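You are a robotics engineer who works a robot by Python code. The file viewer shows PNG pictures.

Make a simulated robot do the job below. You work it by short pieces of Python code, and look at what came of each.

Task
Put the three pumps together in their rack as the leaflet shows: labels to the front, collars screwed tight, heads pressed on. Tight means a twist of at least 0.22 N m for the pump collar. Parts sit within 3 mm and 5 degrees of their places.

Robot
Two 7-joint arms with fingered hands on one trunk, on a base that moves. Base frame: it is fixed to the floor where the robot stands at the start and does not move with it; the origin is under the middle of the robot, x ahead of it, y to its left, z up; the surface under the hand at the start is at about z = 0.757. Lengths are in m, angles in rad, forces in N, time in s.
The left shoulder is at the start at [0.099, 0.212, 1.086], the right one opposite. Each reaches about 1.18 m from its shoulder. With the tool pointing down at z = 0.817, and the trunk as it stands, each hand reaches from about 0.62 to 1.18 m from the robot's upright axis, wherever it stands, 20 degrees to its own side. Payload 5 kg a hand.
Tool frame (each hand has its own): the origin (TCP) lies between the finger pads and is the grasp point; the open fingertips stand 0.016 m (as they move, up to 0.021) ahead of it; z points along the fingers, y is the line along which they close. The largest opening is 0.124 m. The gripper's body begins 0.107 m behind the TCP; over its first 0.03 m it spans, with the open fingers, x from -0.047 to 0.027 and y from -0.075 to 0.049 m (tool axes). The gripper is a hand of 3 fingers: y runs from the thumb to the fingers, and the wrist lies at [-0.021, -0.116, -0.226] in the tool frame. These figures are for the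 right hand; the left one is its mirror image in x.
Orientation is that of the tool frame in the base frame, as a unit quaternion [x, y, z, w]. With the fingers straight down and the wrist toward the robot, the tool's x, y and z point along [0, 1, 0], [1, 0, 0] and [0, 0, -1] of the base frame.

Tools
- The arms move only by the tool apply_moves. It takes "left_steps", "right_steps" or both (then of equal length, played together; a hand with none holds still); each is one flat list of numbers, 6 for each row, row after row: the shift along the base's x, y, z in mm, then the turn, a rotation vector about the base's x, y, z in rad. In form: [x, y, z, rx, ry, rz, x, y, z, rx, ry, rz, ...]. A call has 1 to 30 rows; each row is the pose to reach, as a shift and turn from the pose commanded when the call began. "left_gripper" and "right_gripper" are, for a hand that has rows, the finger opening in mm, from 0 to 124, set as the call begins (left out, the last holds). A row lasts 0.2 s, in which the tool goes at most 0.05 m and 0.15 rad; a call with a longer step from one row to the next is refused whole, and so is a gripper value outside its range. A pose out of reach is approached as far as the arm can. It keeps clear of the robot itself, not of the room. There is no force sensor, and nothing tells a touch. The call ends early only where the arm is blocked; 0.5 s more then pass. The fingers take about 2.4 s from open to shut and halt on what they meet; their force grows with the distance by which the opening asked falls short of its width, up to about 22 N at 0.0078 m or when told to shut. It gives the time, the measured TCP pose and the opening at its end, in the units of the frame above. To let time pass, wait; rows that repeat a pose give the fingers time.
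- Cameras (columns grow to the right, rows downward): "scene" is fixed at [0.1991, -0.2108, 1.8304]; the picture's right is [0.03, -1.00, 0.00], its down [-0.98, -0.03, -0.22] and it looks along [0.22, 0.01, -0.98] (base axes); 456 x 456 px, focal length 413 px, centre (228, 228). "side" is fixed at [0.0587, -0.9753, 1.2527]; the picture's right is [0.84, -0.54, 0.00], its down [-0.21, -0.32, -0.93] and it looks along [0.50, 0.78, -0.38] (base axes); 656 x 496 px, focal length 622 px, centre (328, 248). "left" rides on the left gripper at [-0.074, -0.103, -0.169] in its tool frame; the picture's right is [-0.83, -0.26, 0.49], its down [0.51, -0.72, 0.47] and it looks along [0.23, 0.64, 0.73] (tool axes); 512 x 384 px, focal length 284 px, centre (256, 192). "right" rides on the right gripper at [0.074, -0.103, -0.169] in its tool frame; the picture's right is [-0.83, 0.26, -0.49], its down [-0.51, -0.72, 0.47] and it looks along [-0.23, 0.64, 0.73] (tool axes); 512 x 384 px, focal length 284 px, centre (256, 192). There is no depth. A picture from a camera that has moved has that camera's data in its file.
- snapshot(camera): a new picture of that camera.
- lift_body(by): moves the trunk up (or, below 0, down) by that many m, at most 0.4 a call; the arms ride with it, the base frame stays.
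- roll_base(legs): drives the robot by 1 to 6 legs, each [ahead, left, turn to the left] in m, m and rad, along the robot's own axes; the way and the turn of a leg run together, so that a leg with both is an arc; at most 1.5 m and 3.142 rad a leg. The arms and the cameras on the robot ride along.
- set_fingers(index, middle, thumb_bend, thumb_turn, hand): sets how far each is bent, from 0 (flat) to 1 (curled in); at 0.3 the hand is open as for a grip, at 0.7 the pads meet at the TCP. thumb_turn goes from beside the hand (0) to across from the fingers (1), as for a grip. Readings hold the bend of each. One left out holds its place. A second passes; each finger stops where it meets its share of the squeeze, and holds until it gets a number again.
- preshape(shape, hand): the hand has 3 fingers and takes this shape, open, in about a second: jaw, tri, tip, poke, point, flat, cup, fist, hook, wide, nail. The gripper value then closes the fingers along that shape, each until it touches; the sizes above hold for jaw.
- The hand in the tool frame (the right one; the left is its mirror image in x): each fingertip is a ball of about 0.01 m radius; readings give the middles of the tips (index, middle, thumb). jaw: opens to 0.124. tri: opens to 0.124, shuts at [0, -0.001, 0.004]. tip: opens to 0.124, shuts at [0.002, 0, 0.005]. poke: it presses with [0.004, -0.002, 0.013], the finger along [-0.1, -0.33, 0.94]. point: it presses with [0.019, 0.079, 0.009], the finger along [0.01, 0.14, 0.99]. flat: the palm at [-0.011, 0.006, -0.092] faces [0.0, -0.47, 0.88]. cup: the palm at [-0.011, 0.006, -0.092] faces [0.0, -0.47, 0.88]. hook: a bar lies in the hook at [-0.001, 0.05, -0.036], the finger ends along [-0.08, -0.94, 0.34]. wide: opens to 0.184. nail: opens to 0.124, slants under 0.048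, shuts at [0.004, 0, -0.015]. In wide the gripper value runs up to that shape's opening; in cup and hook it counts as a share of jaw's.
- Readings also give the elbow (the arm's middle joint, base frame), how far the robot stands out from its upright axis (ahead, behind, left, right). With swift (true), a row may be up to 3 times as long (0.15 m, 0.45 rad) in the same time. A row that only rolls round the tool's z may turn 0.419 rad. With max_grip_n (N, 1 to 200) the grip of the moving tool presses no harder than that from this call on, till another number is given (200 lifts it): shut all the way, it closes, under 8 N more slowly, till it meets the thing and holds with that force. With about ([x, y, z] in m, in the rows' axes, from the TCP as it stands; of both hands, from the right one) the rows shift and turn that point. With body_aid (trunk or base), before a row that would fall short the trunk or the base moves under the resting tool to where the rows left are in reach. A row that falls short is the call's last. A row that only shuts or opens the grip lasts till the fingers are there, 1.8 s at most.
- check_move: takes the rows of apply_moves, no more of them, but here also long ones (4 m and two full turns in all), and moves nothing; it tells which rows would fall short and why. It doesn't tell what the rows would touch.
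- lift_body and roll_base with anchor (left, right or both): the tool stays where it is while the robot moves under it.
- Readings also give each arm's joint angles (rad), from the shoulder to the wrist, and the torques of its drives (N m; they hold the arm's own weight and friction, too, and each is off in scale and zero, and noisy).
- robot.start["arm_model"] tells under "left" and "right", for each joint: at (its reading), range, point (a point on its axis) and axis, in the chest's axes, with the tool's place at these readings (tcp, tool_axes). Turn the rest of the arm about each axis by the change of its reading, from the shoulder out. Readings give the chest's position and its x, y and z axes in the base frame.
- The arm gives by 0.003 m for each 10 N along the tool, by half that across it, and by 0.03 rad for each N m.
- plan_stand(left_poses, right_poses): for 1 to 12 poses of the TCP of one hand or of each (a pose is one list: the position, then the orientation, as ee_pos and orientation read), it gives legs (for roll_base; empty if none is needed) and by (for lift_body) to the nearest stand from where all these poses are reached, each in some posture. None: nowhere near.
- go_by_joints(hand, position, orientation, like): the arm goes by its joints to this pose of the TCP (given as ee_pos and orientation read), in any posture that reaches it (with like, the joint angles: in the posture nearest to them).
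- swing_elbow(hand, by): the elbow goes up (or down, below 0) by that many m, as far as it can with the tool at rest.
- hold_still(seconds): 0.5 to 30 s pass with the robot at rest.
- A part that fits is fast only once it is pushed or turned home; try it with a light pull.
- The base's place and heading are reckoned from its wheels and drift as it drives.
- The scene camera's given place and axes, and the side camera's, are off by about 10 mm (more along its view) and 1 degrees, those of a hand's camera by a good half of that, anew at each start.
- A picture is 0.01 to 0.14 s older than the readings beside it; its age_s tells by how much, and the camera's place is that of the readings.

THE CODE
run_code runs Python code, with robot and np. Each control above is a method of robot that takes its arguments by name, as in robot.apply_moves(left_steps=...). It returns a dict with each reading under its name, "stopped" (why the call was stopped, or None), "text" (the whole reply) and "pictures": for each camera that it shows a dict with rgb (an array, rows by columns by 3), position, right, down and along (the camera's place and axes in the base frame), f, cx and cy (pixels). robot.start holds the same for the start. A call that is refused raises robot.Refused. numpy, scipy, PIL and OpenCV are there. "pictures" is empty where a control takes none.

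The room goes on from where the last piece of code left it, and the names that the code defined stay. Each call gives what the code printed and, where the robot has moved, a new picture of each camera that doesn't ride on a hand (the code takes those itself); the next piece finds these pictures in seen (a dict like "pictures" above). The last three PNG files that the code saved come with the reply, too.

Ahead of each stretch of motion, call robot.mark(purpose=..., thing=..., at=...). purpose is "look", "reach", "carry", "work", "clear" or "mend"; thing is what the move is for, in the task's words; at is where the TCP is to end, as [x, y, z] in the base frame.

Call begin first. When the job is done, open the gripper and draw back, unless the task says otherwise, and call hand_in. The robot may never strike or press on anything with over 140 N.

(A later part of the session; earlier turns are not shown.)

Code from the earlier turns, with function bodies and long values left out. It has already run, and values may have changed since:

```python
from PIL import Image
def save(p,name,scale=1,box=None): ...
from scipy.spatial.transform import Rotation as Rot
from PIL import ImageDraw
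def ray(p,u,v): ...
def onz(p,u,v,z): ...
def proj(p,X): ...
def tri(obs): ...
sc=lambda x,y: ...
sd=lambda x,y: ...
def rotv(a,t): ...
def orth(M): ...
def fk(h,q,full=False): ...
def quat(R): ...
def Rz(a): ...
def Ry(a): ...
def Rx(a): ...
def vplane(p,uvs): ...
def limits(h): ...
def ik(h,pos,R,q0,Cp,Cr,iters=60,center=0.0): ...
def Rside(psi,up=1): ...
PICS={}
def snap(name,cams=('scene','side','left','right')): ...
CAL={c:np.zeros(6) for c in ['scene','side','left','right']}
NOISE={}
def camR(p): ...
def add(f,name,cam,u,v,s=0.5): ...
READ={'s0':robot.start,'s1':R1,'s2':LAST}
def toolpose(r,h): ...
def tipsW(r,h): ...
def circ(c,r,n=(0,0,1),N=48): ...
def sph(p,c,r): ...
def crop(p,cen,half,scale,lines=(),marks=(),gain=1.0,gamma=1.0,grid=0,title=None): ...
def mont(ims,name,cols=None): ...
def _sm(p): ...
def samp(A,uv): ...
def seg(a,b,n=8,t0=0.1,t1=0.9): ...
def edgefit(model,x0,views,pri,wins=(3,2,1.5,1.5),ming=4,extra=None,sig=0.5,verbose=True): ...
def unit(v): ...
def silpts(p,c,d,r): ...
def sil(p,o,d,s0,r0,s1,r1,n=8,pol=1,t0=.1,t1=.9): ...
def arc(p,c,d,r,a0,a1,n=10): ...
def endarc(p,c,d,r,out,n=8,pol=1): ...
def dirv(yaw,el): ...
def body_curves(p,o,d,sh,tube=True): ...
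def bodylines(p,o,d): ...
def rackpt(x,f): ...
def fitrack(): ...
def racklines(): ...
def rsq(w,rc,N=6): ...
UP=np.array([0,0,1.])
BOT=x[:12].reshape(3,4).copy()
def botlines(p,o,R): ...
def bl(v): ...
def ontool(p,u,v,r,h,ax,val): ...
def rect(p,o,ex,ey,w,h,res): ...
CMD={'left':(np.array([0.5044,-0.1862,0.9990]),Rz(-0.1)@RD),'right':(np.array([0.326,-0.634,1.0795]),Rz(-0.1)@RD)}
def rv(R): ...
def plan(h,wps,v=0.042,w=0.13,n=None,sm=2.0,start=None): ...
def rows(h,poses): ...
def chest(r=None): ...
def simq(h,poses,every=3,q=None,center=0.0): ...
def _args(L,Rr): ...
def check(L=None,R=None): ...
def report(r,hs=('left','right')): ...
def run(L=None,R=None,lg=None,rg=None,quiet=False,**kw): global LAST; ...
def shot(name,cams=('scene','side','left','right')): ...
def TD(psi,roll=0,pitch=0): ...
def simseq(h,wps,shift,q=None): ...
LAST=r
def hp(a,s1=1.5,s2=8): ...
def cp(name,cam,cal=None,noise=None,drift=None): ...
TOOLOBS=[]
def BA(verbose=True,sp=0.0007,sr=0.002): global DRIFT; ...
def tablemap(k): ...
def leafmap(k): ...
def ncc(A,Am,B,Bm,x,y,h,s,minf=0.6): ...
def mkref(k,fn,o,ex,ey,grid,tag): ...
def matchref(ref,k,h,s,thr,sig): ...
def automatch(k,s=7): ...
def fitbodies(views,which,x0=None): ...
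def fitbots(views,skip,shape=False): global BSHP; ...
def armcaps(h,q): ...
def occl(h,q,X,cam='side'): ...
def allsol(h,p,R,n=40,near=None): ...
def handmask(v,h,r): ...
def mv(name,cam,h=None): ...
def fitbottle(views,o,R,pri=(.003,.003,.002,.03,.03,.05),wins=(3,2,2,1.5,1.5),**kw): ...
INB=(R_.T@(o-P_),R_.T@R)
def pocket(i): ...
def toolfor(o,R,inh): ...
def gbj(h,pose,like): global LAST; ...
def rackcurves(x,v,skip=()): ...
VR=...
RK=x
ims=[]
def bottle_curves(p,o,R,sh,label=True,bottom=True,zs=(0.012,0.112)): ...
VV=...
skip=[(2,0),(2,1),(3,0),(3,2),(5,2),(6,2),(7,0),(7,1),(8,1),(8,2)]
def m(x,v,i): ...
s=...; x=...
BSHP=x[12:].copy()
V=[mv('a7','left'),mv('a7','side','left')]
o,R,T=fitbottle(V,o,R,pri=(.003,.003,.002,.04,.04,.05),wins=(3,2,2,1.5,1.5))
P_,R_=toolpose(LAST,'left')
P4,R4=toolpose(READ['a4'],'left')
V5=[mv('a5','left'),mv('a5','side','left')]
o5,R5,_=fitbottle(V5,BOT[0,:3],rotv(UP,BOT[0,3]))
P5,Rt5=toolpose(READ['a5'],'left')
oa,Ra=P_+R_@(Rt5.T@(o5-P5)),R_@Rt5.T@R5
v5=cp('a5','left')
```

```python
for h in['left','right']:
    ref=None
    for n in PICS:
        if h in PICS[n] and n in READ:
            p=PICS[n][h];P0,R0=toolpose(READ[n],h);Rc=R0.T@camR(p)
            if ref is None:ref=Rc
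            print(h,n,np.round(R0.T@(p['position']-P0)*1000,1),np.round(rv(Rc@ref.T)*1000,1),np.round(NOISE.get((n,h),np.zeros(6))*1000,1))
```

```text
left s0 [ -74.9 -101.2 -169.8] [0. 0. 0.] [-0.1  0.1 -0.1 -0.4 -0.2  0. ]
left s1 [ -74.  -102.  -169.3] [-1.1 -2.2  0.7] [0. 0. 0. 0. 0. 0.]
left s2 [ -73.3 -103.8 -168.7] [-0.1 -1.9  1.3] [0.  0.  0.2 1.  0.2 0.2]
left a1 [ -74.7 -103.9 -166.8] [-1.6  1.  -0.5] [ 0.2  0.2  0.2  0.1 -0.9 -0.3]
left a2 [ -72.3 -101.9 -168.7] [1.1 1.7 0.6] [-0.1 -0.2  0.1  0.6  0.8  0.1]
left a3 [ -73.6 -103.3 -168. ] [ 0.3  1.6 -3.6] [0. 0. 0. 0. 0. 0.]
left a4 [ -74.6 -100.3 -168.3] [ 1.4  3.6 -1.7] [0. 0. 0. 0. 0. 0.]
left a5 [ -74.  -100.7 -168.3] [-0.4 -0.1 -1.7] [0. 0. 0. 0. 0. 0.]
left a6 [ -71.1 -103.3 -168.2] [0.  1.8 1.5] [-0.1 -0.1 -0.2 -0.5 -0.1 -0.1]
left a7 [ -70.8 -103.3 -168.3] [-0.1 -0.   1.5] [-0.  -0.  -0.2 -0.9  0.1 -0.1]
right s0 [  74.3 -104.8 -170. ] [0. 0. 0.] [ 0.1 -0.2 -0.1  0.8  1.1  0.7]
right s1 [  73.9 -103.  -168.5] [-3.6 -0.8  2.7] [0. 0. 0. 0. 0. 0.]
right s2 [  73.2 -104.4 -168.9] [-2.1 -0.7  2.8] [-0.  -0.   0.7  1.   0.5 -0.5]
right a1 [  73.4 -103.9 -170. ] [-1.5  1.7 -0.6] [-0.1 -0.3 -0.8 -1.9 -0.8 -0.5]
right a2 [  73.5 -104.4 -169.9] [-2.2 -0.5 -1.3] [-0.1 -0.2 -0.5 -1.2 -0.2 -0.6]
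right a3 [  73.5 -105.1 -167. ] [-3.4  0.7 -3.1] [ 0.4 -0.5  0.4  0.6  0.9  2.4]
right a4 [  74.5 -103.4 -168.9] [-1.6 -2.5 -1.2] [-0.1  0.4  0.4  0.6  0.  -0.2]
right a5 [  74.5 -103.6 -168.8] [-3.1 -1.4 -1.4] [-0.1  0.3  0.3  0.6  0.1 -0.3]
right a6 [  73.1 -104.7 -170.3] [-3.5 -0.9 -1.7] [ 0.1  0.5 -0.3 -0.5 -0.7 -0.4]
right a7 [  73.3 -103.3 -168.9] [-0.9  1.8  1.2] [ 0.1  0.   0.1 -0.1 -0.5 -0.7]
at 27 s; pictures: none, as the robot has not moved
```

```python
NOM={}
for h,sx in(('left',-1),('right',1)):
    Rs=[toolpose(READ[n],h)[1].T@camR(PICS[n][h]) for n in PICS if h in PICS[n] and n in READ]
    NOM[h]=(np.array([0.074*sx,-0.103,-0.169]),Rot.from_matrix(np.array(Rs)).mean().as_matrix())
Mx=np.diag([-1,1,1.]);Rm=Rot.from_matrix(np.array([NOM['right'][1],Mx@NOM['left'][1]@Mx])).mean().as_matrix()
NOM={'right':(np.array([0.0738,-0.1033,-0.1689]),Rm),'left':(np.array([-0.0738,-0.1033,-0.1689]),Mx@Rm@Mx)}
def fuse(name):
    "average the given camera pose with the one that follows from the tool reading"
    for h in('left','right'):
        if h in PICS[name] and 'fused' not in PICS[name][h]:
            p=PICS[name][h];P0,R0=toolpose(READ[name],h);Rg=orth(np.array([p['right'],p['down'],p['along']]).T)
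            p['fused']=np.array(p['position']);p['position']=(p['position']+P0+R0@NOM[h][0])/2
            p['R0']=Rot.from_matrix(np.array([Rg,R0@NOM[h][1]])).mean().as_matrix()
for n in PICS:fuse(n)
def shot(name,cams=('scene','side','left','right')):
    READ[name]=LAST;s=snap(name,cams);s['cmd']=dict(CMD);fuse(name);return s
def toolof(name,h):
    v=cp(name,h);c=CAL[h];R0=v['R']@Rot.from_rotvec(c[3:]).as_matrix().T;Rt=R0@NOM[h][1].T
    return v['position']-R0@c[:3]-Rt@NOM[h][0],Rt
TOOLOBS[:]=[]
def BAfull(v=True):BA(v,sp=0.0008,sr=0.0015)
BAfull()
for n in['a3','a4','a5','a6','a7']:
    for h in('left','right'):
        p,R=toolof(n,h);c=PICS[n]['cmd'][h];print(n,h,np.round((p-c[0])*1000,1),np.round(rv(R@c[1].T)*1000,1))
```

```text
scene [ 3.   8.3 -9.6 10.3  9.5  8.4] +- [1.7 2.3 1.5 1.9 1.5 1.7]
side [ 4.1 -0.2 -6.4 -0.2  0.9  7.7] +- [1.9 1.1 1.4 1.2 1.8 1.1]
left [-6.6  1.   3.2 -7.4  2.8 -4.6] +- [0.9 0.9 0.8 1.7 1.7 1.7]
right [ 1.6  1.9  6.  -5.2  4.8 -3.5] +- [0.6 0.9 0.7 1.4 1.3 1.5]
drift [ 0.3 -2.1 -2.8  0.7 -0.3 -0.8  0.8 -2.2 -0.9]
('a1', 'left') 9 med 0.04 max 0.1 L125_205 [ 0.1  0.1 -0.  -0.1 -0.5  0.1]
('a1', 'right') 48 med 0.06 max 0.3 T760_440 [-0.1 -0.2 -0.9 -1.1 -1.1  0.1]
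('a1', 'side') 62 med 0.06 max 0.3 L45_285 []
('a2', 'left') 9 med 0.04 max 0.1 L125_245 [-0.1 -0.2  0.2  0.3  0.2  0. ]
('a2', 'right') 49 med 0.05 max 0.6 T680_320 [-0.2 -0.4 -0.4 -0.8  0.3 -0.5]
('a3', 'right') 22 med 0.1 max 0.6 L125_165 [-0.  -0.5 -0.2  0.3  0.2  1.8]
('a4', 'right') 11 med 0.04 max 0.3 T760_360 [ 0.1  0.6  0.3  0.3  0.  -1. ]
('a5', 'right') 12 med 0.08 max 0.5 L125_285 [ 0.1  0.5  0.3  0.7  0.1 -0.6]
('a6', 'left') 25 med 0.13 max 0.4 T800_560 [ 0.1 -0.1 -0.3 -0.4 -0.2  0.3]
('a6', 'right') 41 med 0.05 max 0.5 T800_360 [-0.2  0.2 -0.  -0.1  0.2 -0.5]
('a7', 'left') 23 med 0.1 max 0.3 T720_480 [ 0.1 -0.  -0.3 -0.6  0.1  0.1]
('a7', 'right') 19 med 0.05 max 0.1 L325_45 [ 0.1  0.1  0.1 -0.3 -0.6  0.3]
('s0', 'left') 3 med 0.16 max 0.3 tip1 [ 0.1 -0.1  0.   0.2 -0.  -0.1]
('s0', 'right') 67 med 0.09 max 1.3 tip2 [-0.1 -0.   0.2  0.5  0.3  0.1]
('s0', 'scene') 27 med 0.27 max 0.8 rackFL []
('s0', 'side') 60 med 0.23 max 1.0 lBL []
('s2', 'left') 51 med 0.08 max 0.7 tip3 [-0.3  0.   0.5  0.4  0.5 -0.4]
('s2', 'right') 82 med 0.1 max 0.8 lBL [ 0.3 -0.1  0.7  0.3  0.9  0.2]
('s2', 'scene') 102 med 0.08 max 0.4 T680_560 []
a3 left [0.1 0.7 0.2] [0.7 0.1 4.3]
a3 right [-1.1 -0.4  1.1] [-0.8  4.4 -1.2]
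a4 left [ 1.2  0.7 -0.2] [1.8 0.3 3.4]
a4 right [-1.1 -0.1  0.6] [ 2.7  0.8 -1.5]
a5 left [ 1.   0.6 -0.2] [4.1 0.8 3.4]
a5 right [-1.1 -0.4  0.8] [ 2.   1.1 -1.5]
a6 left [0.2 1.5 1.2] [-0.2  0.1  2. ]
a6 right [-1.3 -0.3  1. ] [ 2.1  1.5 -1.9]
a7 left [0.2 1.2 1. ] [-0.  -0.8  2.1]
a7 right [ 0.1 -0.3 -0.7] [-2.2 -0.7 -2.8]
at 27 s; pictures: none, as the robot has not moved
```

```python
def refitrack(extra=()):
    global RK
    VR=[cp('s0','side'),mv('s2','left'),mv('a2','right'),mv('a3','right'),mv('a7','left'),cp('s0','scene'),mv('a1','right'),mv('s2','right')]
    def m(x,v,i):return rackcurves(x,v,[('g',1),('g',2),('b',3),('b',2)] if i==4 else ())
    x,s,T=edgefit(m,RK,VR,[.002,.002,.01,0,0,.002,0,0,0],wins=(2.5,2,1.5,1.5),ming=5);print(x);RK=x
refitrack()
va=mv('a7','left');va['rgb']=PICS['a5']['left']['rgb']
V=[va,mv('a7','side','left')]
o,R,T=fitbottle(V,o,R,pri=(.003,.003,.002,.04,.04,.05),wins=(3,2,2,1.5,1.5))
print(o,np.degrees(rv(R)),pocket(0),np.degrees(RK[2]))
P_,R_=toolof('a7','left');print('in hand',R_.T@(o-P_))
mont([crop(V[0],(305,255),(65,75),6,botlines(V[0],o,R),list(T[0]),gamma=.8),crop(V[1],(245,265),(35,60),8,botlines(V[1],o,R),list(T[1]),gamma=.8)],'a.png')
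```

```text
fit [(108, 120, 0.18), (44, 120, 0.21), (73, 120, 0.13), (50, 120, 0.36), (63, 80, 0.11), (113, 120, 0.19), (73, 120, 0.12), (28, 120, 0.13)]
[ 0.41   -0.295   0.0523  0.078   0.0313  0.8064  0.0466  0.1208  0.7655]
fit [(5, 76, 0.34), (34, 84, 0.37)]
d [ -1.3   0.8  -0.2  55.5 -51.6 -15.1] +- [ 0.7  0.6  0.7 11.2 11.1 15.1]
[ 0.4065 -0.2116  0.8178] [ 36.6232  83.6143 -30.362 ] [ 0.4059 -0.2171  0.    ] 2.998006120925469
in hand [-0.001  -0.0047  0.1077]
a.png [((240, 180, 6), (0, 0)), ((210, 205, 8), (780, 0))]
at 27 s; pictures: a.png
```

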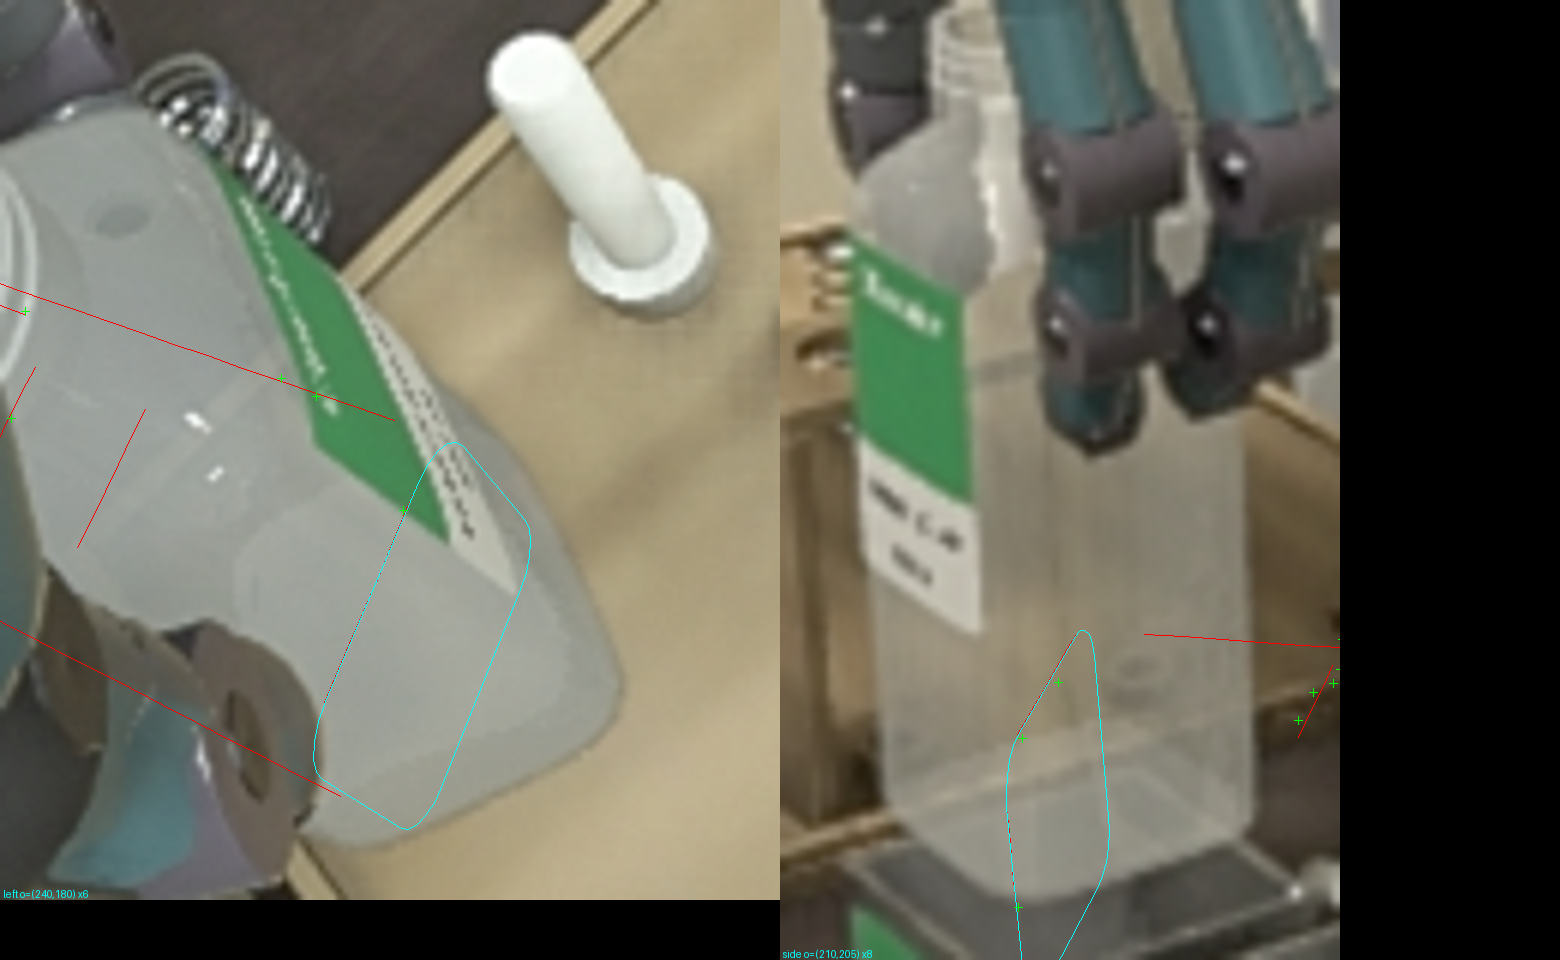

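```python
ob,Rb,T=fitbottle(V,np.array([0.407,-0.2135,0.819]),Rx(0.5)@Rz(3.3),pri=(.003,.003,.002,.03,.03,.05),wins=(3,2,2,1.5,1.5))
print(ob,np.degrees(rv(Rb)),pocket(0),np.degrees(RK[2]))
P_,R_=toolof('a7','left');print('in hand',R_.T@(ob-P_))
mont([crop(V[0],(305,255),(65,75),6,botlines(V[0],ob,Rb),list(T[0]),gamma=.8),crop(V[1],(245,265),(35,60),8,botlines(V[1],ob,Rb),list(T[1]),gamma=.8)],'a.png')
```

```text
fit [(52, 84, 0.27), (62, 84, 0.13)]
d [ 0.7  0.2  0.2 18.6  4.3 19.3] +- [0.2 0.2 0.2 4.6 1.9 5.5]
[ 0.4077 -0.2133  0.8192] [1.5733 0.2068 4.4063] [ 0.4059 -0.2171  0.    ] 2.998006120925469
in hand [ 0.0002 -0.003   0.1063]
a.png [((240, 180, 6), (0, 0)), ((210, 205, 8), (780, 0))]
at 27 s; pictures: a.png
```

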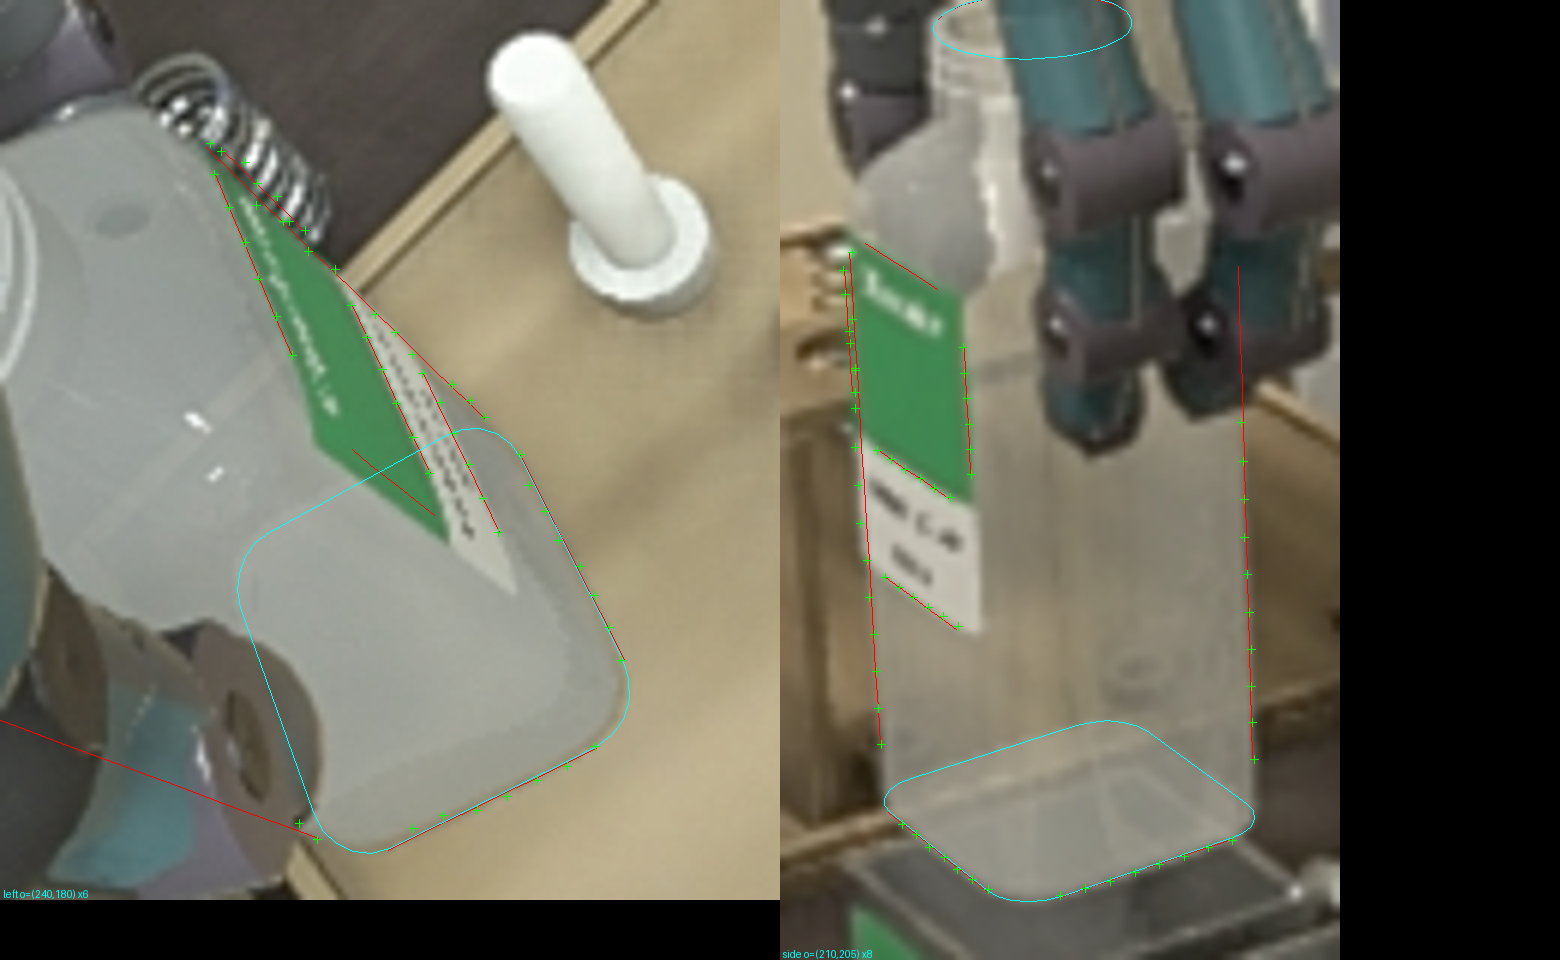

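```python
def shifted(h,d,rot=None,about=None):
    p,R=CMD[h];p=p.copy()
    if rot is not None:
        if about is not None:p=about+rot@(p-about)
        R=rot@R
    return p+np.asarray(d,float),R
d=pocket(0)-ob;d[2]=0
t1=shifted('left',d+[0,0,-0.005],Rz(-0.5));t2=(t1[0]+[0,0,-0.016],t1[1])
r=run(plan('left',[(*t1,0.006),(*t2,0.007)],sm=1.2))
s=shot('a8');automatch(('a8','left'));BAfull(['a8'])
V=[mv('a8','left'),mv('a8','side','left')]
ob2,Rb2,T=fitbottle(V,ob+d+[0,0,-0.021],Rz(3.2),bottom=False,zs=(0.03,0.11));print(ob2,np.degrees(rv(Rb2)))
mont([crop(V[0],(305,255),(65,75),6,botlines(V[0],ob2,Rb2)+racklines(),list(T[0]),gamma=.8),crop(V[1],(245,285),(35,60),8,[],list(T[1]),gamma=.8)],'a.png')
```

```text
left t 28.1 pos [ 0.4054 -0.2219  0.9054] dev mm [0.8 0.1 2. ] mrad [1. 1. 1.] w 0.0501 q [1.302, 0.897, -1.203, 2.035, 1.48, -1.045, -0.546] elb [0.1749, 0.2623, 1.128]
   tips [[-0.0078, 0.0339, 0.0054], [0.0149, 0.0339, 0.0043], [0.0, -0.0386, 0.0037]] bend [0.54, 0.54, 0.54, 1.0] tq [32.61, 9.7, 16.08, 11.65, 0.34, 0.72, -0.03]
('a8', 'left') table (24, array([ 0.3, -1.2])) leaflet (0, None)
scene [ 3.   8.3 -9.7 10.3  9.5  8.4] +- [1.7 2.3 1.4 1.9 1.5 1.7]
side [ 4.  -0.3 -6.4 -0.2  1.   7.7] +- [1.9 1.  1.4 1.2 1.8 1.1]
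left [-6.7  1.   3.2 -7.4  2.8 -4.6] +- [0.8 0.9 0.8 1.7 1.6 1.6]
right [ 1.6  1.9  6.  -5.2  4.8 -3.4] +- [0.6 0.8 0.7 1.4 1.3 1.4]
drift [ 0.3 -2.1 -2.9  0.7 -0.3 -0.9  0.8 -2.2 -0.9]
('a8', 'left') 24 med 0.11 max 0.4 T680_560 [ 0.  -0.1 -0.  -0.1 -0.2 -0.2]
fit [(41, 68, 0.43), (47, 68, 0.27)]
d [ 0.4 -1.7 -0.6 -8.8 13.1  9.8] +- [0.3 0.7 0.3 8.4 3.1 4.4]
[ 0.4063 -0.2188  0.7976] [-0.4812  0.7652  3.7614]
a.png [((240, 180, 6), (0, 0)), ((210, 225, 8), (780, 0))]
at 28 s; pictures: scene, side, a.png
```

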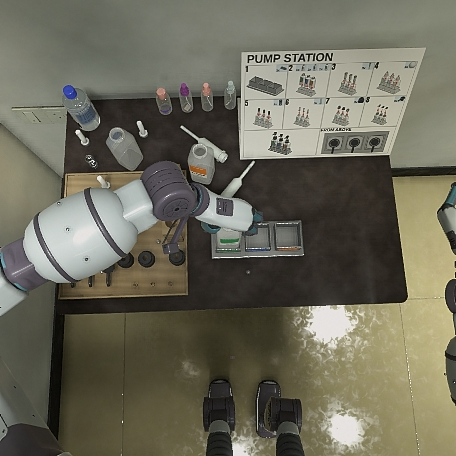

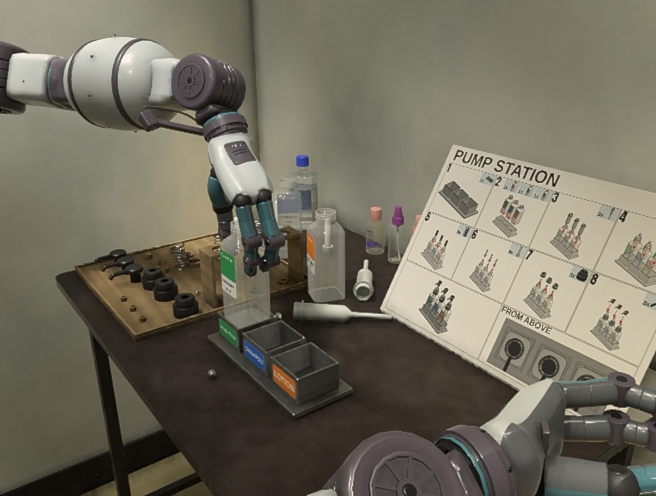

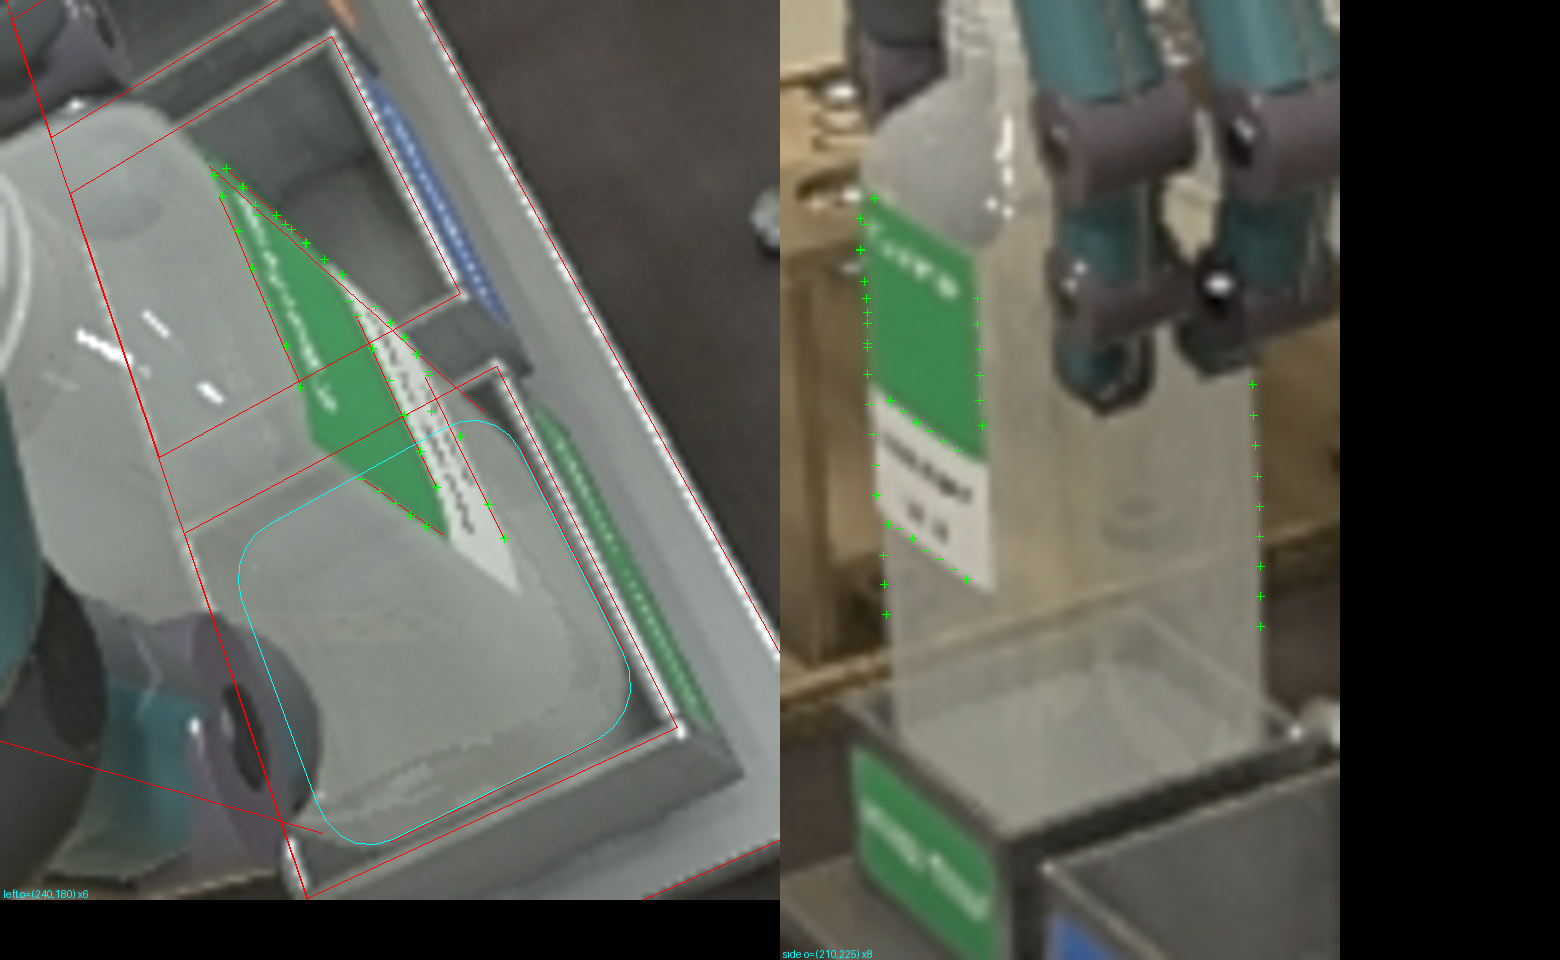

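```python
r=run(plan('left',[(*shifted('left',[0,0.0004,-0.0322]),0.012)],sm=1.5))
s=shot('a9',('left','side'))
robot.mark(purpose='clear',thing='green bottle',at=[0.405,-0.222,0.965])
r=run([CMD['left']],lg=84)
v=cp('a8','scene');print('back wall',onz(v,420,176,0.0),onz(v,420,168,0.1))
Rbl=TD(np.degrees(BOT[1,3]));GB=BOT[1,:3]+[0,0,0.105]+Rbl@[0,0.002,0]
p0=CMD['left'][0]
PL=plan('left',[(p0+[0,0,0.10],None,0.035),(GB+[-0.02,-0.03,0.125],Rbl),(GB+[0,0,0.075],Rbl,0.03)])
q=simq('left',PL);simq('left',[(GB,Rbl)],1,q)
s=shot('a10',('left','side'))
mont([crop(cp(n,'side'),(245,285),(35,60),6) for n in['a9','a10']]+[crop(cp(n,'left'),(305,255),(65,75),4) for n in['a9']],'a.png')
```

```text
left t 29.5 pos [ 0.4036 -0.2216  0.8741] dev mm [-1.  -0.   2.9] mrad [-1. -1.  1.] w 0.0505 q [1.262, 0.888, -1.215, 2.005, 1.452, -1.014, -0.578] elb [0.169, 0.2596, 1.1138]
   tips [[-0.0078, 0.0339, 0.0054], [0.0146, 0.0328, 0.0049], [0.0, -0.0386, 0.0037]] bend [0.55, 0.55, 0.54, 1.0] tq [30.25, 12.0, 14.82, 11.39, -0.07, 0.56, -0.28]
left t 31.0 pos [ 0.4046 -0.2218  0.872 ] dev mm [-0.  -0.2  0.8] mrad [-1. -1.  3.] w 0.0835 q [1.262, 0.888, -1.215, 2.005, 1.452, -1.012, -0.579] elb [0.1695, 0.2597, 1.1113]
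   tips [[-0.0086, 0.0507, 0.005], [0.016, 0.0516, 0.0055], [0.0003, -0.0534, 0.0036]] bend [0.43, 0.43, 0.43, 0.99] tq [32.48, 11.51, 15.67, 11.65, 0.38, 0.45, -0.1]
back wall [ 0.8883 -1.1233  0.    ] [ 0.8883 -1.0772  0.1   ]
l 2 [ 0.405 -0.221  0.938] [ 1.34  0.9  -1.17  2.06  1.51 -1.09 -0.52] err 0.0 marg 0.46 elb [0.18 0.26 1.14]
l 5 [ 0.458 -0.158  0.976] [ 1.41  0.92 -1.12  1.88  1.75 -1.24 -0.86] err 0.0 marg 0.63 elb [0.18 0.27 1.16]
l 8 [ 0.537 -0.064  0.982] [ 1.48  0.86 -1.1   1.53  1.9  -1.51 -1.33] err 0.0 marg 0.5 elb [0.21 0.25 1.17]
l 11 [0.61  0.023 0.979] [ 1.57  0.74 -1.13  1.11  1.89 -1.77 -1.75] err 0.0 marg 0.23 elb [0.26 0.21 1.19]
l 14 [0.632 0.055 0.938] [ 1.57  0.69 -1.15  0.92  1.85 -1.79 -1.9 ] err 0.0 marg 0.22 elb [0.27 0.19 1.18]
l 0 [0.632 0.055 0.863] [ 1.51  0.64 -1.17  0.83  1.82 -1.73 -2.  ] err 0.0 marg 0.28 elb [0.28 0.17 1.15]
a.png [((210, 225, 6), (0, 0)), ((210, 225, 6), (520, 0)), ((240, 180, 4), (1040, 0))]
at 31 s; pictures: scene, side, a.png
```

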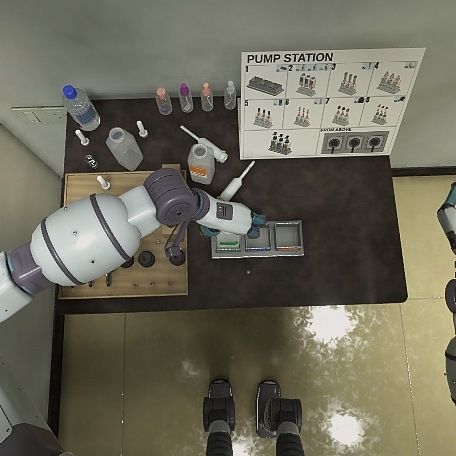

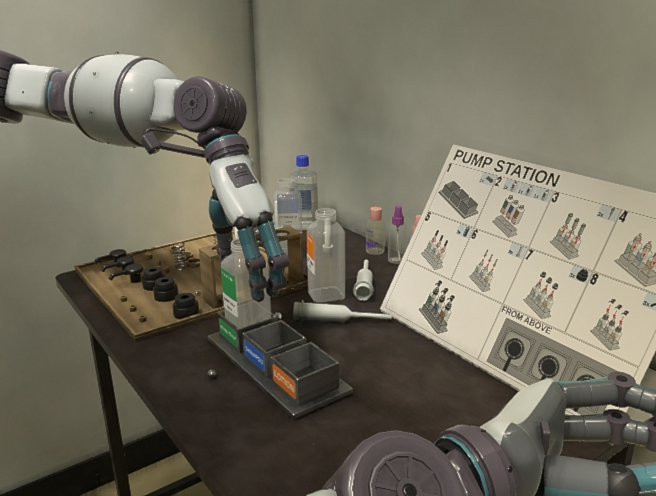

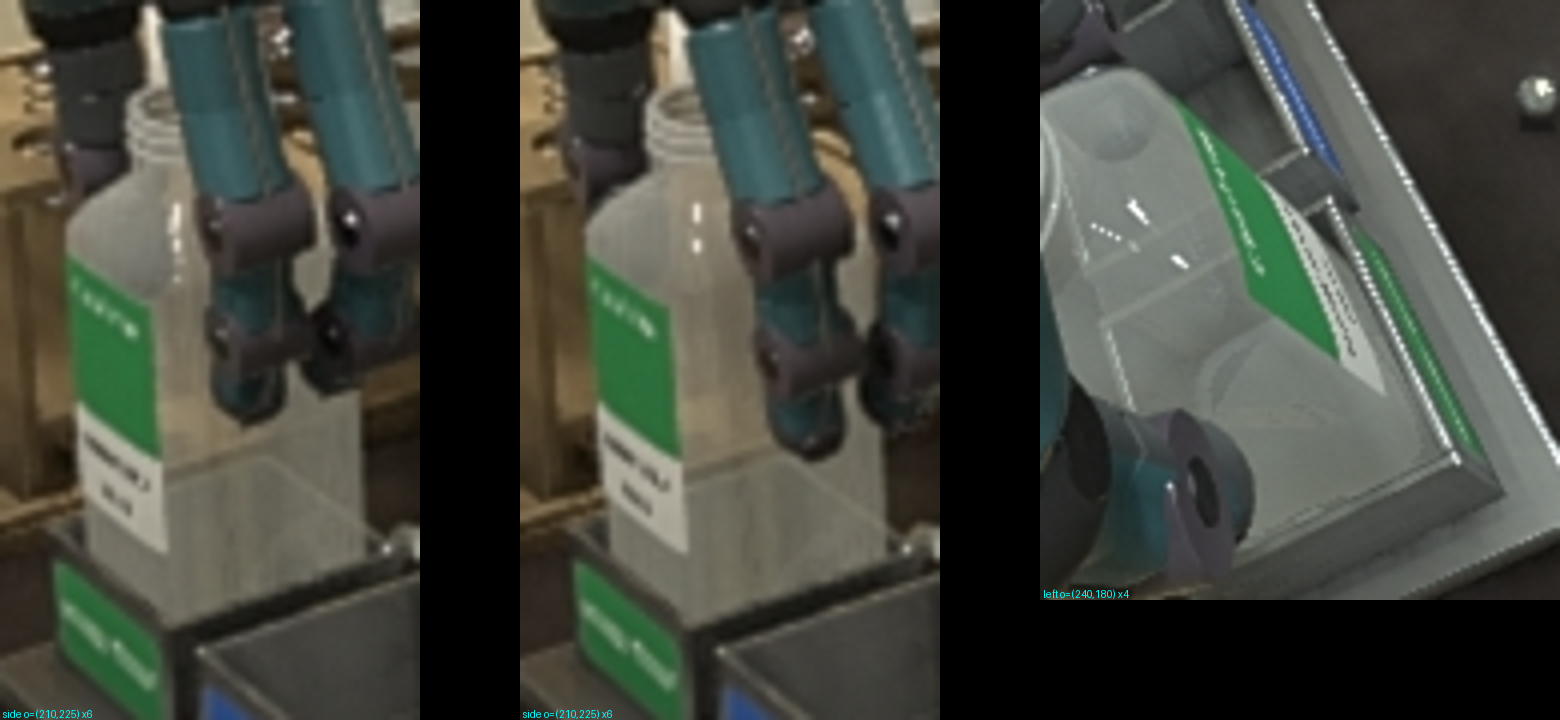

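```python
robot.mark(purpose='reach',thing='blue bottle',at=[float(x) for x in GB])
r=run(PL);print(r['stands out'])
s=shot('b1');automatch(('b1','left'));BAfull(['b1'])
V=[mv('b1','left'),mv('b1','side','left'),mv('b1','scene','left'),cp('s0','side'),cp('s2','scene')]
ob,Rb,T=fitbottle(V,BOT[1,:3],rotv(UP,BOT[1,3]),pri=(.003,.003,.0003,0,0,.05));print(ob,np.degrees(rv(Rb)))
mont([crop(V[0],(256,192),(256,192),2,botlines(V[0],ob,Rb))],'left.png')
p,R=toolof('b1','left');print((p-CMD['left'][0])*1000)
```

```text
left t 34.4 pos [0.6303 0.0567 0.9383] dev mm [-1.7  1.7  0.3] mrad [-5.  6.  1.] w 0.0835 q [1.569, 0.691, -1.134, 0.932, 1.841, -1.801, -1.899] elb [0.2749, 0.1899, 1.1803]
   tips [[-0.0086, 0.0507, 0.005], [0.016, 0.0516, 0.0055], [0.0003, -0.0534, 0.0036]] bend [0.43, 0.43, 0.43, 0.99] tq [47.82, 9.72, 12.38, 9.91, 0.68, -0.77, 0.01]
[0.917, 0.26, 0.592, 0.574]
('b1', 'left') table (4, array([-0.6,  0.6])) leaflet (0, None)
scene [ 3.   8.4 -9.8 10.4  9.3  7.9] +- [1.7 2.3 1.4 1.9 1.5 1.6]
side [ 4.4 -0.4 -6.3 -0.2  0.4  7.6] +- [1.8 1.  1.4 1.2 1.7 1.1]
left [-6.6  1.1  3.1 -7.8  2.1 -5.1] +- [0.8 0.8 0.7 1.5 1.4 1.5]
right [ 1.5  1.8  6.  -5.   4.6 -3.8] +- [0.6 0.8 0.7 1.4 1.3 1.4]
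drift [ 0.4 -2.1 -2.9  0.9 -0.3 -1.   0.8 -2.2 -0.9]
('b1', 'left') 4 med 0.07 max 0.1 T800_520 [ 0.4 -0.2 -0.1 -0.6 -0.9 -0.2]
fit [(61, 84, 0.27), (37, 54, 0.43), (44, 54, 0.12), (41, 54, 0.4), (54, 54, 0.13)]
d [-0.3  0.9 -0.1  0.   0.  25.1] +- [0.1 0.1 0.2 0.  0.  4.5]
[0.6328 0.0576 0.7579] [  -0.       -0.     -121.8751]
left.png [((0, 0, 2), (0, 0))]
[-0.1466  0.9866  0.419 ]
at 34 s; pictures: scene, side, left.png
```

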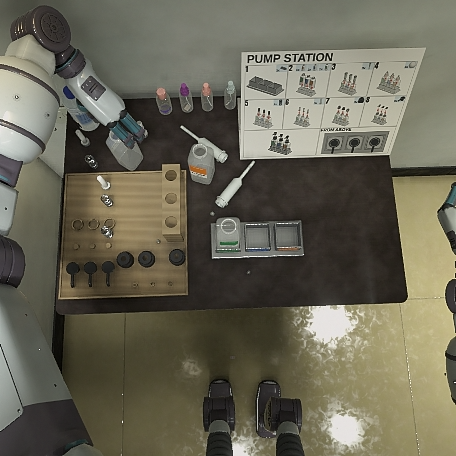

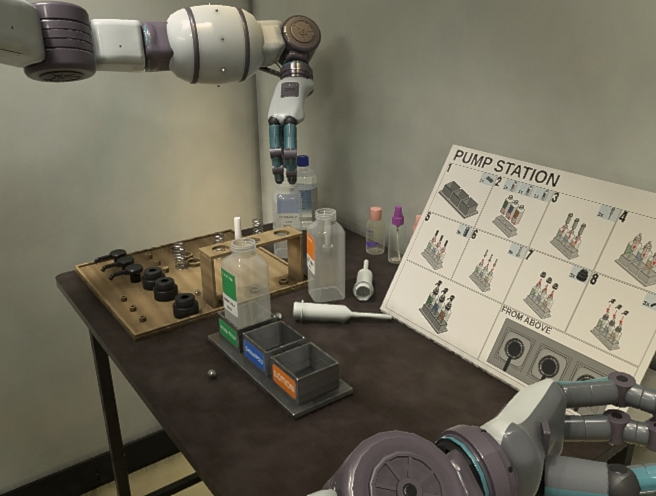

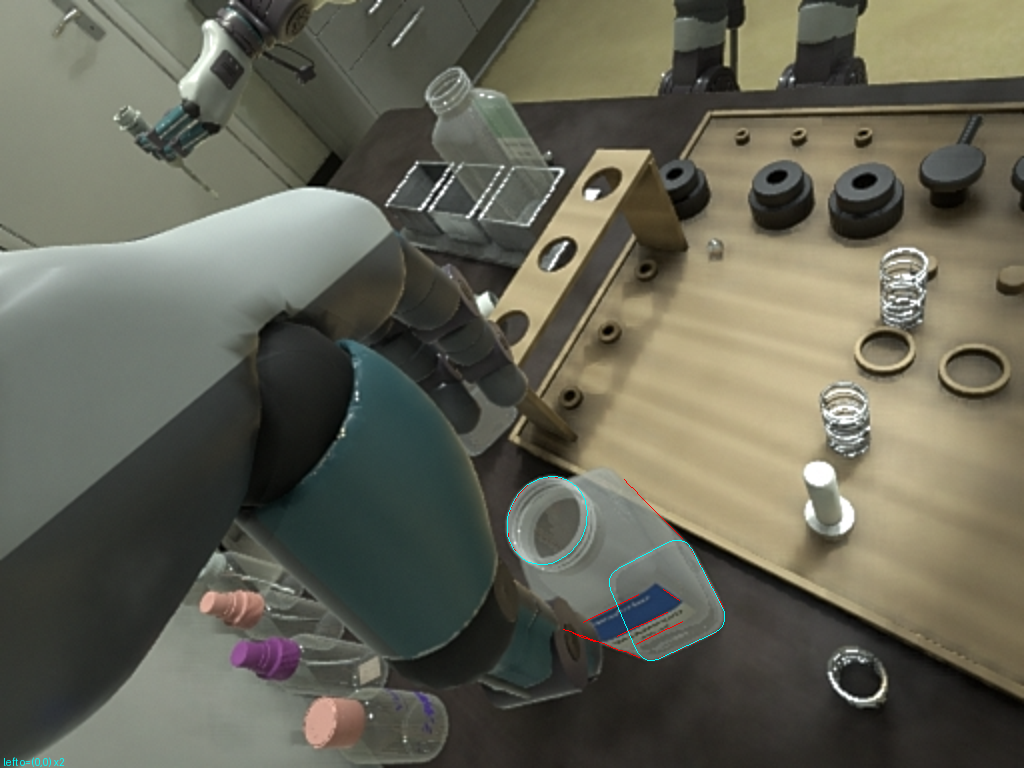

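```python
OFF={'left':np.array([0.0002,0.001,0.0005]),'right':np.array([-0.0005,-0.0003,0.0])}
BOT[1]=[*ob,np.radians(-122.2)]
Rbl=TD(np.degrees(BOT[1,3]));GB=BOT[1,:3]+[0,0,0.105]+Rbl@[-0.001,0.002,0]-OFF['left']
r=run(plan('left',[(GB,Rbl)],v=0.025))
s=shot('b2',('left','side'))
r=run([CMD['left']],lg=0,max_grip_n=10)
s=shot('b3')
automatch(('b3','left'));automatch(('b2','left'));BAfull(['b3','b2'])
V=[mv('b3','left'),mv('b3','side','left'),mv('b3','scene','left')]
ob,Rb,T=fitbottle(V,BOT[1,:3],rotv(UP,BOT[1,3]),pri=(.002,.002,.0003,.01,.01,.03));print(ob,np.degrees(rv(Rb)))
P_,R_=toolof('b3','left');INB=(R_.T@(ob-P_),R_.T@Rb);print(INB[0],(P_-CMD['left'][0])*1000)
mont([crop(V[0],(305,265),(65,75),6,botlines(V[0],ob,Rb),list(T[0]),gamma=.8)],'a.png')
pb,Rp=toolfor(pocket(1)+[0,0,0.817],rotv(UP,RK[2]),INB);pb-=OFF['left']
p0=CMD['left'][0]
PL=plan('left',[(p0+[0,0,0.125],None,0.033),((0.51,-0.14,1.02),TD(-50)),(pb+[0.04,-0.005,0.115],Rp),(pb+[0,0,0.06],Rp,0.03),(pb,Rp,0.025)])
simq('left',PL,2);print(robot.check_move(**_args(PL,None))['text'])
```

```text
left t 36.0 pos [0.6307 0.0557 0.8641] dev mm [0.1 0.2 1.7] mrad [-1. -4. -2.] w 0.0835 q [1.501, 0.656, -1.154, 0.857, 1.815, -1.717, -1.972] elb [0.2718, 0.1757, 1.1517]
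   tips [[-0.0086, 0.0507, 0.005], [0.016, 0.0516, 0.0055], [0.0003, -0.0534, 0.0036]] bend [0.43, 0.43, 0.43, 0.99] tq [47.35, 10.41, 12.3, 9.94, 0.71, -0.98, -0.08]
left t 37.8 pos [0.6307 0.0558 0.8643] dev mm [0.1 0.3 1.9] mrad [-1. -4. -2.] w 0.0521 q [1.501, 0.658, -1.154, 0.859, 1.813, -1.717, -1.972] elb [0.2718, 0.1757, 1.1517]
   tips [[-0.0083, 0.0345, 0.0049], [0.0155, 0.0343, 0.005], [0.0001, -0.0405, 0.004]] bend [0.54, 0.55, 0.53, 1.0] tq [47.14, 10.32, 12.32, 9.62, 0.74, -1.04, -0.17]
('b3', 'left') table (0, None) leaflet (0, None)
('b2', 'left') table (0, None) leaflet (0, None)
scene [ 3.   8.4 -9.8 10.4  9.3  7.9] +- [1.7 2.3 1.4 1.9 1.5 1.6]
side [ 4.4 -0.4 -6.3 -0.2  0.4  7.6] +- [1.8 1.  1.4 1.2 1.7 1.1]
left [-6.6  1.1  3.1 -7.8  2.1 -5.1] +- [0.8 0.8 0.7 1.5 1.4 1.5]
right [ 1.5  1.8  6.  -5.   4.6 -3.8] +- [0.6 0.8 0.7 1.4 1.3 1.4]
drift [ 0.4 -2.1 -2.9  0.9 -0.3 -1.   0.8 -2.2 -0.9]
Traceback (most recent call last):
  File "code44", line 11, in <module>
    ob,Rb,T=fitbottle(V,BOT[1,:3],rotv(UP,BOT[1,3]),pri=(.002,.002,.0003,.01,.01,.03));print(ob,np.degrees(rv(Rb)))
            ~~~~~~~~~^^^^^^^^^^^^^^^^^^^^^^^^^^^^^^^^^^^^^^^^^^^^^^^^^^^^^^^^^^^^^^^^^
  File "code30", line 22, in fitbottle
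    x,s,T=edgefit(m,np.zeros(6),views,pri,wins=wins);print('d',np.round(x*1000,1),'+-',np.round(s*1000,1))
          ~~~~~~~^^^^^^^^^^^^^^^^^^^^^^^^^^^^^^^^^^^
  File "code12", line 40, in edgefit
    r0=res(y);J=np.array([(res(y+1e-3*e)-r0)/1e-3 for e in np.eye(len(y))]).T
  File "code12", line 35, in res
    out=[((uv-T)*Nn).sum(1)*W/sig,y]
           ~~^~
ValueError: operands could not be broadcast together with shapes (184,2) (192,2)
at 38 s; pictures: scene, side
```

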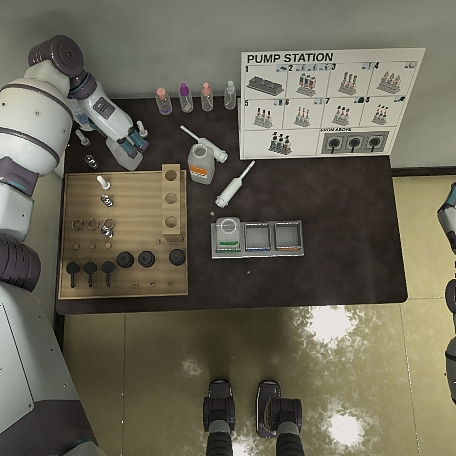

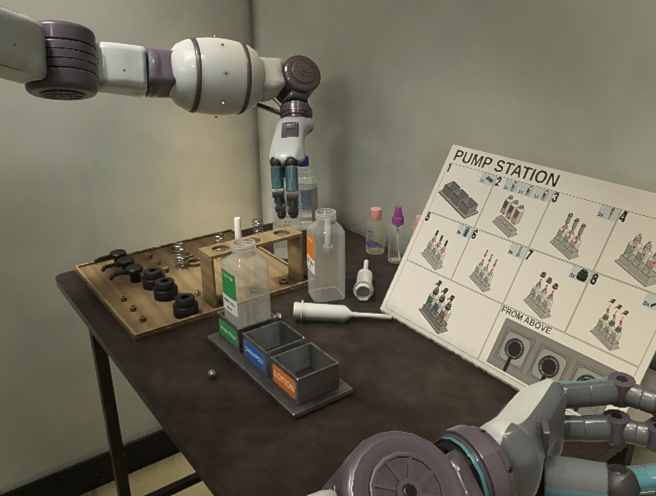

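```python
def fitbottle(views,o,R,pri=(.003,.003,.002,.03,.03,.05),wins=(3,2,2,1.5,1.5),**kw):
    for v in views:v['c0']=R.T@(v['position']-o)
    def m(x,v,i):return bottle_curves(v,o+x[:3],Rot.from_rotvec(x[3:]).as_matrix()@R,BSHP,**kw)
    x,s,T=edgefit(m,np.zeros(6),views,pri,wins=wins);print('d',np.round(x*1000,1),'+-',np.round(s*1000,1))
    return o+x[:3],Rot.from_rotvec(x[3:]).as_matrix()@R,T
V=[mv('b3','left'),mv('b3','side','left'),mv('b3','scene','left')]
ob,Rb,T=fitbottle(V,BOT[1,:3],rotv(UP,BOT[1,3]),pri=(.002,.002,.0003,.01,.01,.03));print(ob,np.degrees(rv(Rb)))
P_,R_=toolof('b3','left');INB=(R_.T@(ob-P_),R_.T@Rb);print(INB[0],(P_-CMD['left'][0])*1000)
mont([crop(V[0],(305,265),(65,75),6,botlines(V[0],ob,Rb),list(T[0]),gamma=.8)],'a.png')
pb,Rp=toolfor(pocket(1)+[0,0,0.817],rotv(UP,RK[2]),INB);pb-=OFF['left']
p0=CMD['left'][0]
PL=plan('left',[(p0+[0,0,0.125],None,0.033),((0.515,-0.14,1.02),TD(-55)),(pb+[0.06,-0.005,0.11],Rz(-8)@Rp),(pb+[0,0,0.06],Rp,0.03),(pb,Rp,0.025)])
simq('left',PL,2);print(robot.check_move(**_args(PL,None))['text'])
```

```text
fit [(43, 84, 0.22), (33, 54, 0.48), (31, 54, 0.12)]
d [ 0.2  0.4 -0.1  0.3  1.4 19.5] +- [0.1 0.2 0.2 2.4 2.6 5.2]
[0.633  0.058  0.7578] [  -0.0765    0.0666 -121.081 ]
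[-0.0002 -0.0024  0.1057] [0.7681 0.5294 1.1151]
a.png [((240, 190, 6), (0, 0))]
l 1 [0.631 0.055 0.894] [ 1.53  0.68 -1.15  0.9   1.83 -1.74 -1.93] err 0.0 marg 0.26 elb [0.27 0.18 1.16]
l 3 [0.631 0.055 0.958] [ 1.58  0.71 -1.13  0.96  1.85 -1.8  -1.86] err 0.0 marg 0.21 elb [0.27 0.2  1.19]
l 5 [0.617 0.032 0.991] [ 1.57  0.77 -1.09  1.13  1.89 -1.72 -1.63] err 0.0 marg 0.29 elb [0.25 0.22 1.19]
l 7 [ 0.592 -0.01   0.998] [ 1.51  0.86 -1.06  1.37  1.89 -1.51 -1.3 ] err 0.0 marg 0.5 elb [0.22 0.25 1.18]
l 9 [ 0.567 -0.052  1.005] [ 1.47  0.93 -1.07  1.59  1.82 -1.31 -0.95] err 0.0 marg 0.7 elb [0.19 0.27 1.18]
l 11 [ 0.542 -0.095  1.012] [ 1.47  0.98 -1.09  1.78  1.66 -1.14 -0.55] err 0.0 marg 0.73 elb [0.17 0.29 1.19]
l 13 [ 0.518 -0.138  1.019] [ 1.48  0.99 -1.13  1.96  1.42 -1.06 -0.09] err 0.0 marg 0.56 elb [0.17 0.29 1.19]
l 15 [ 0.503 -0.185  1.023] [ 1.5   0.94 -1.17  2.07  1.14 -1.13  0.38] err 0.0 marg 0.44 elb [0.19 0.28 1.19]
l 17 [ 0.49  -0.233  1.027] [ 1.51  0.83 -1.19  2.15  0.91 -1.31  0.79] err 0.0 marg 0.36 elb [0.23 0.24 1.17]
l 19 [ 0.478 -0.281  1.03 ] [ 1.52  0.68 -1.22  2.18  0.75 -1.55  1.13] err 0.0 marg 0.34 elb [0.27 0.18 1.16]
l 21 [ 0.446 -0.299  1.011] [ 1.49  0.61 -1.27  2.23  0.65 -1.72  1.35] err 0.0 marg 0.29 elb [0.28 0.16 1.14]
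l 23 [ 0.414 -0.296  0.97 ] [ 1.42  0.61 -1.32  2.28  0.56 -1.77  1.46] err 0.0 marg 0.24 elb [0.27 0.15 1.11]
l 25 [ 0.412 -0.296  0.929] [ 1.37  0.62 -1.37  2.25  0.48 -1.72  1.47] err 0.0 marg 0.26 elb [0.26 0.16 1.09]
l 26 [ 0.412 -0.296  0.922] [ 1.37  0.62 -1.37  2.25  0.47 -1.71  1.47] err 0.0 marg 0.27 elb [0.25 0.16 1.09]
every row is in reach
left fingertips at the last pose, as now bent (base frame): [[0.446, -0.303, 0.918], [0.446, -0.28, 0.918], [0.372, -0.297, 0.919]]
at 38 s; pictures: scene, side, a.png
```

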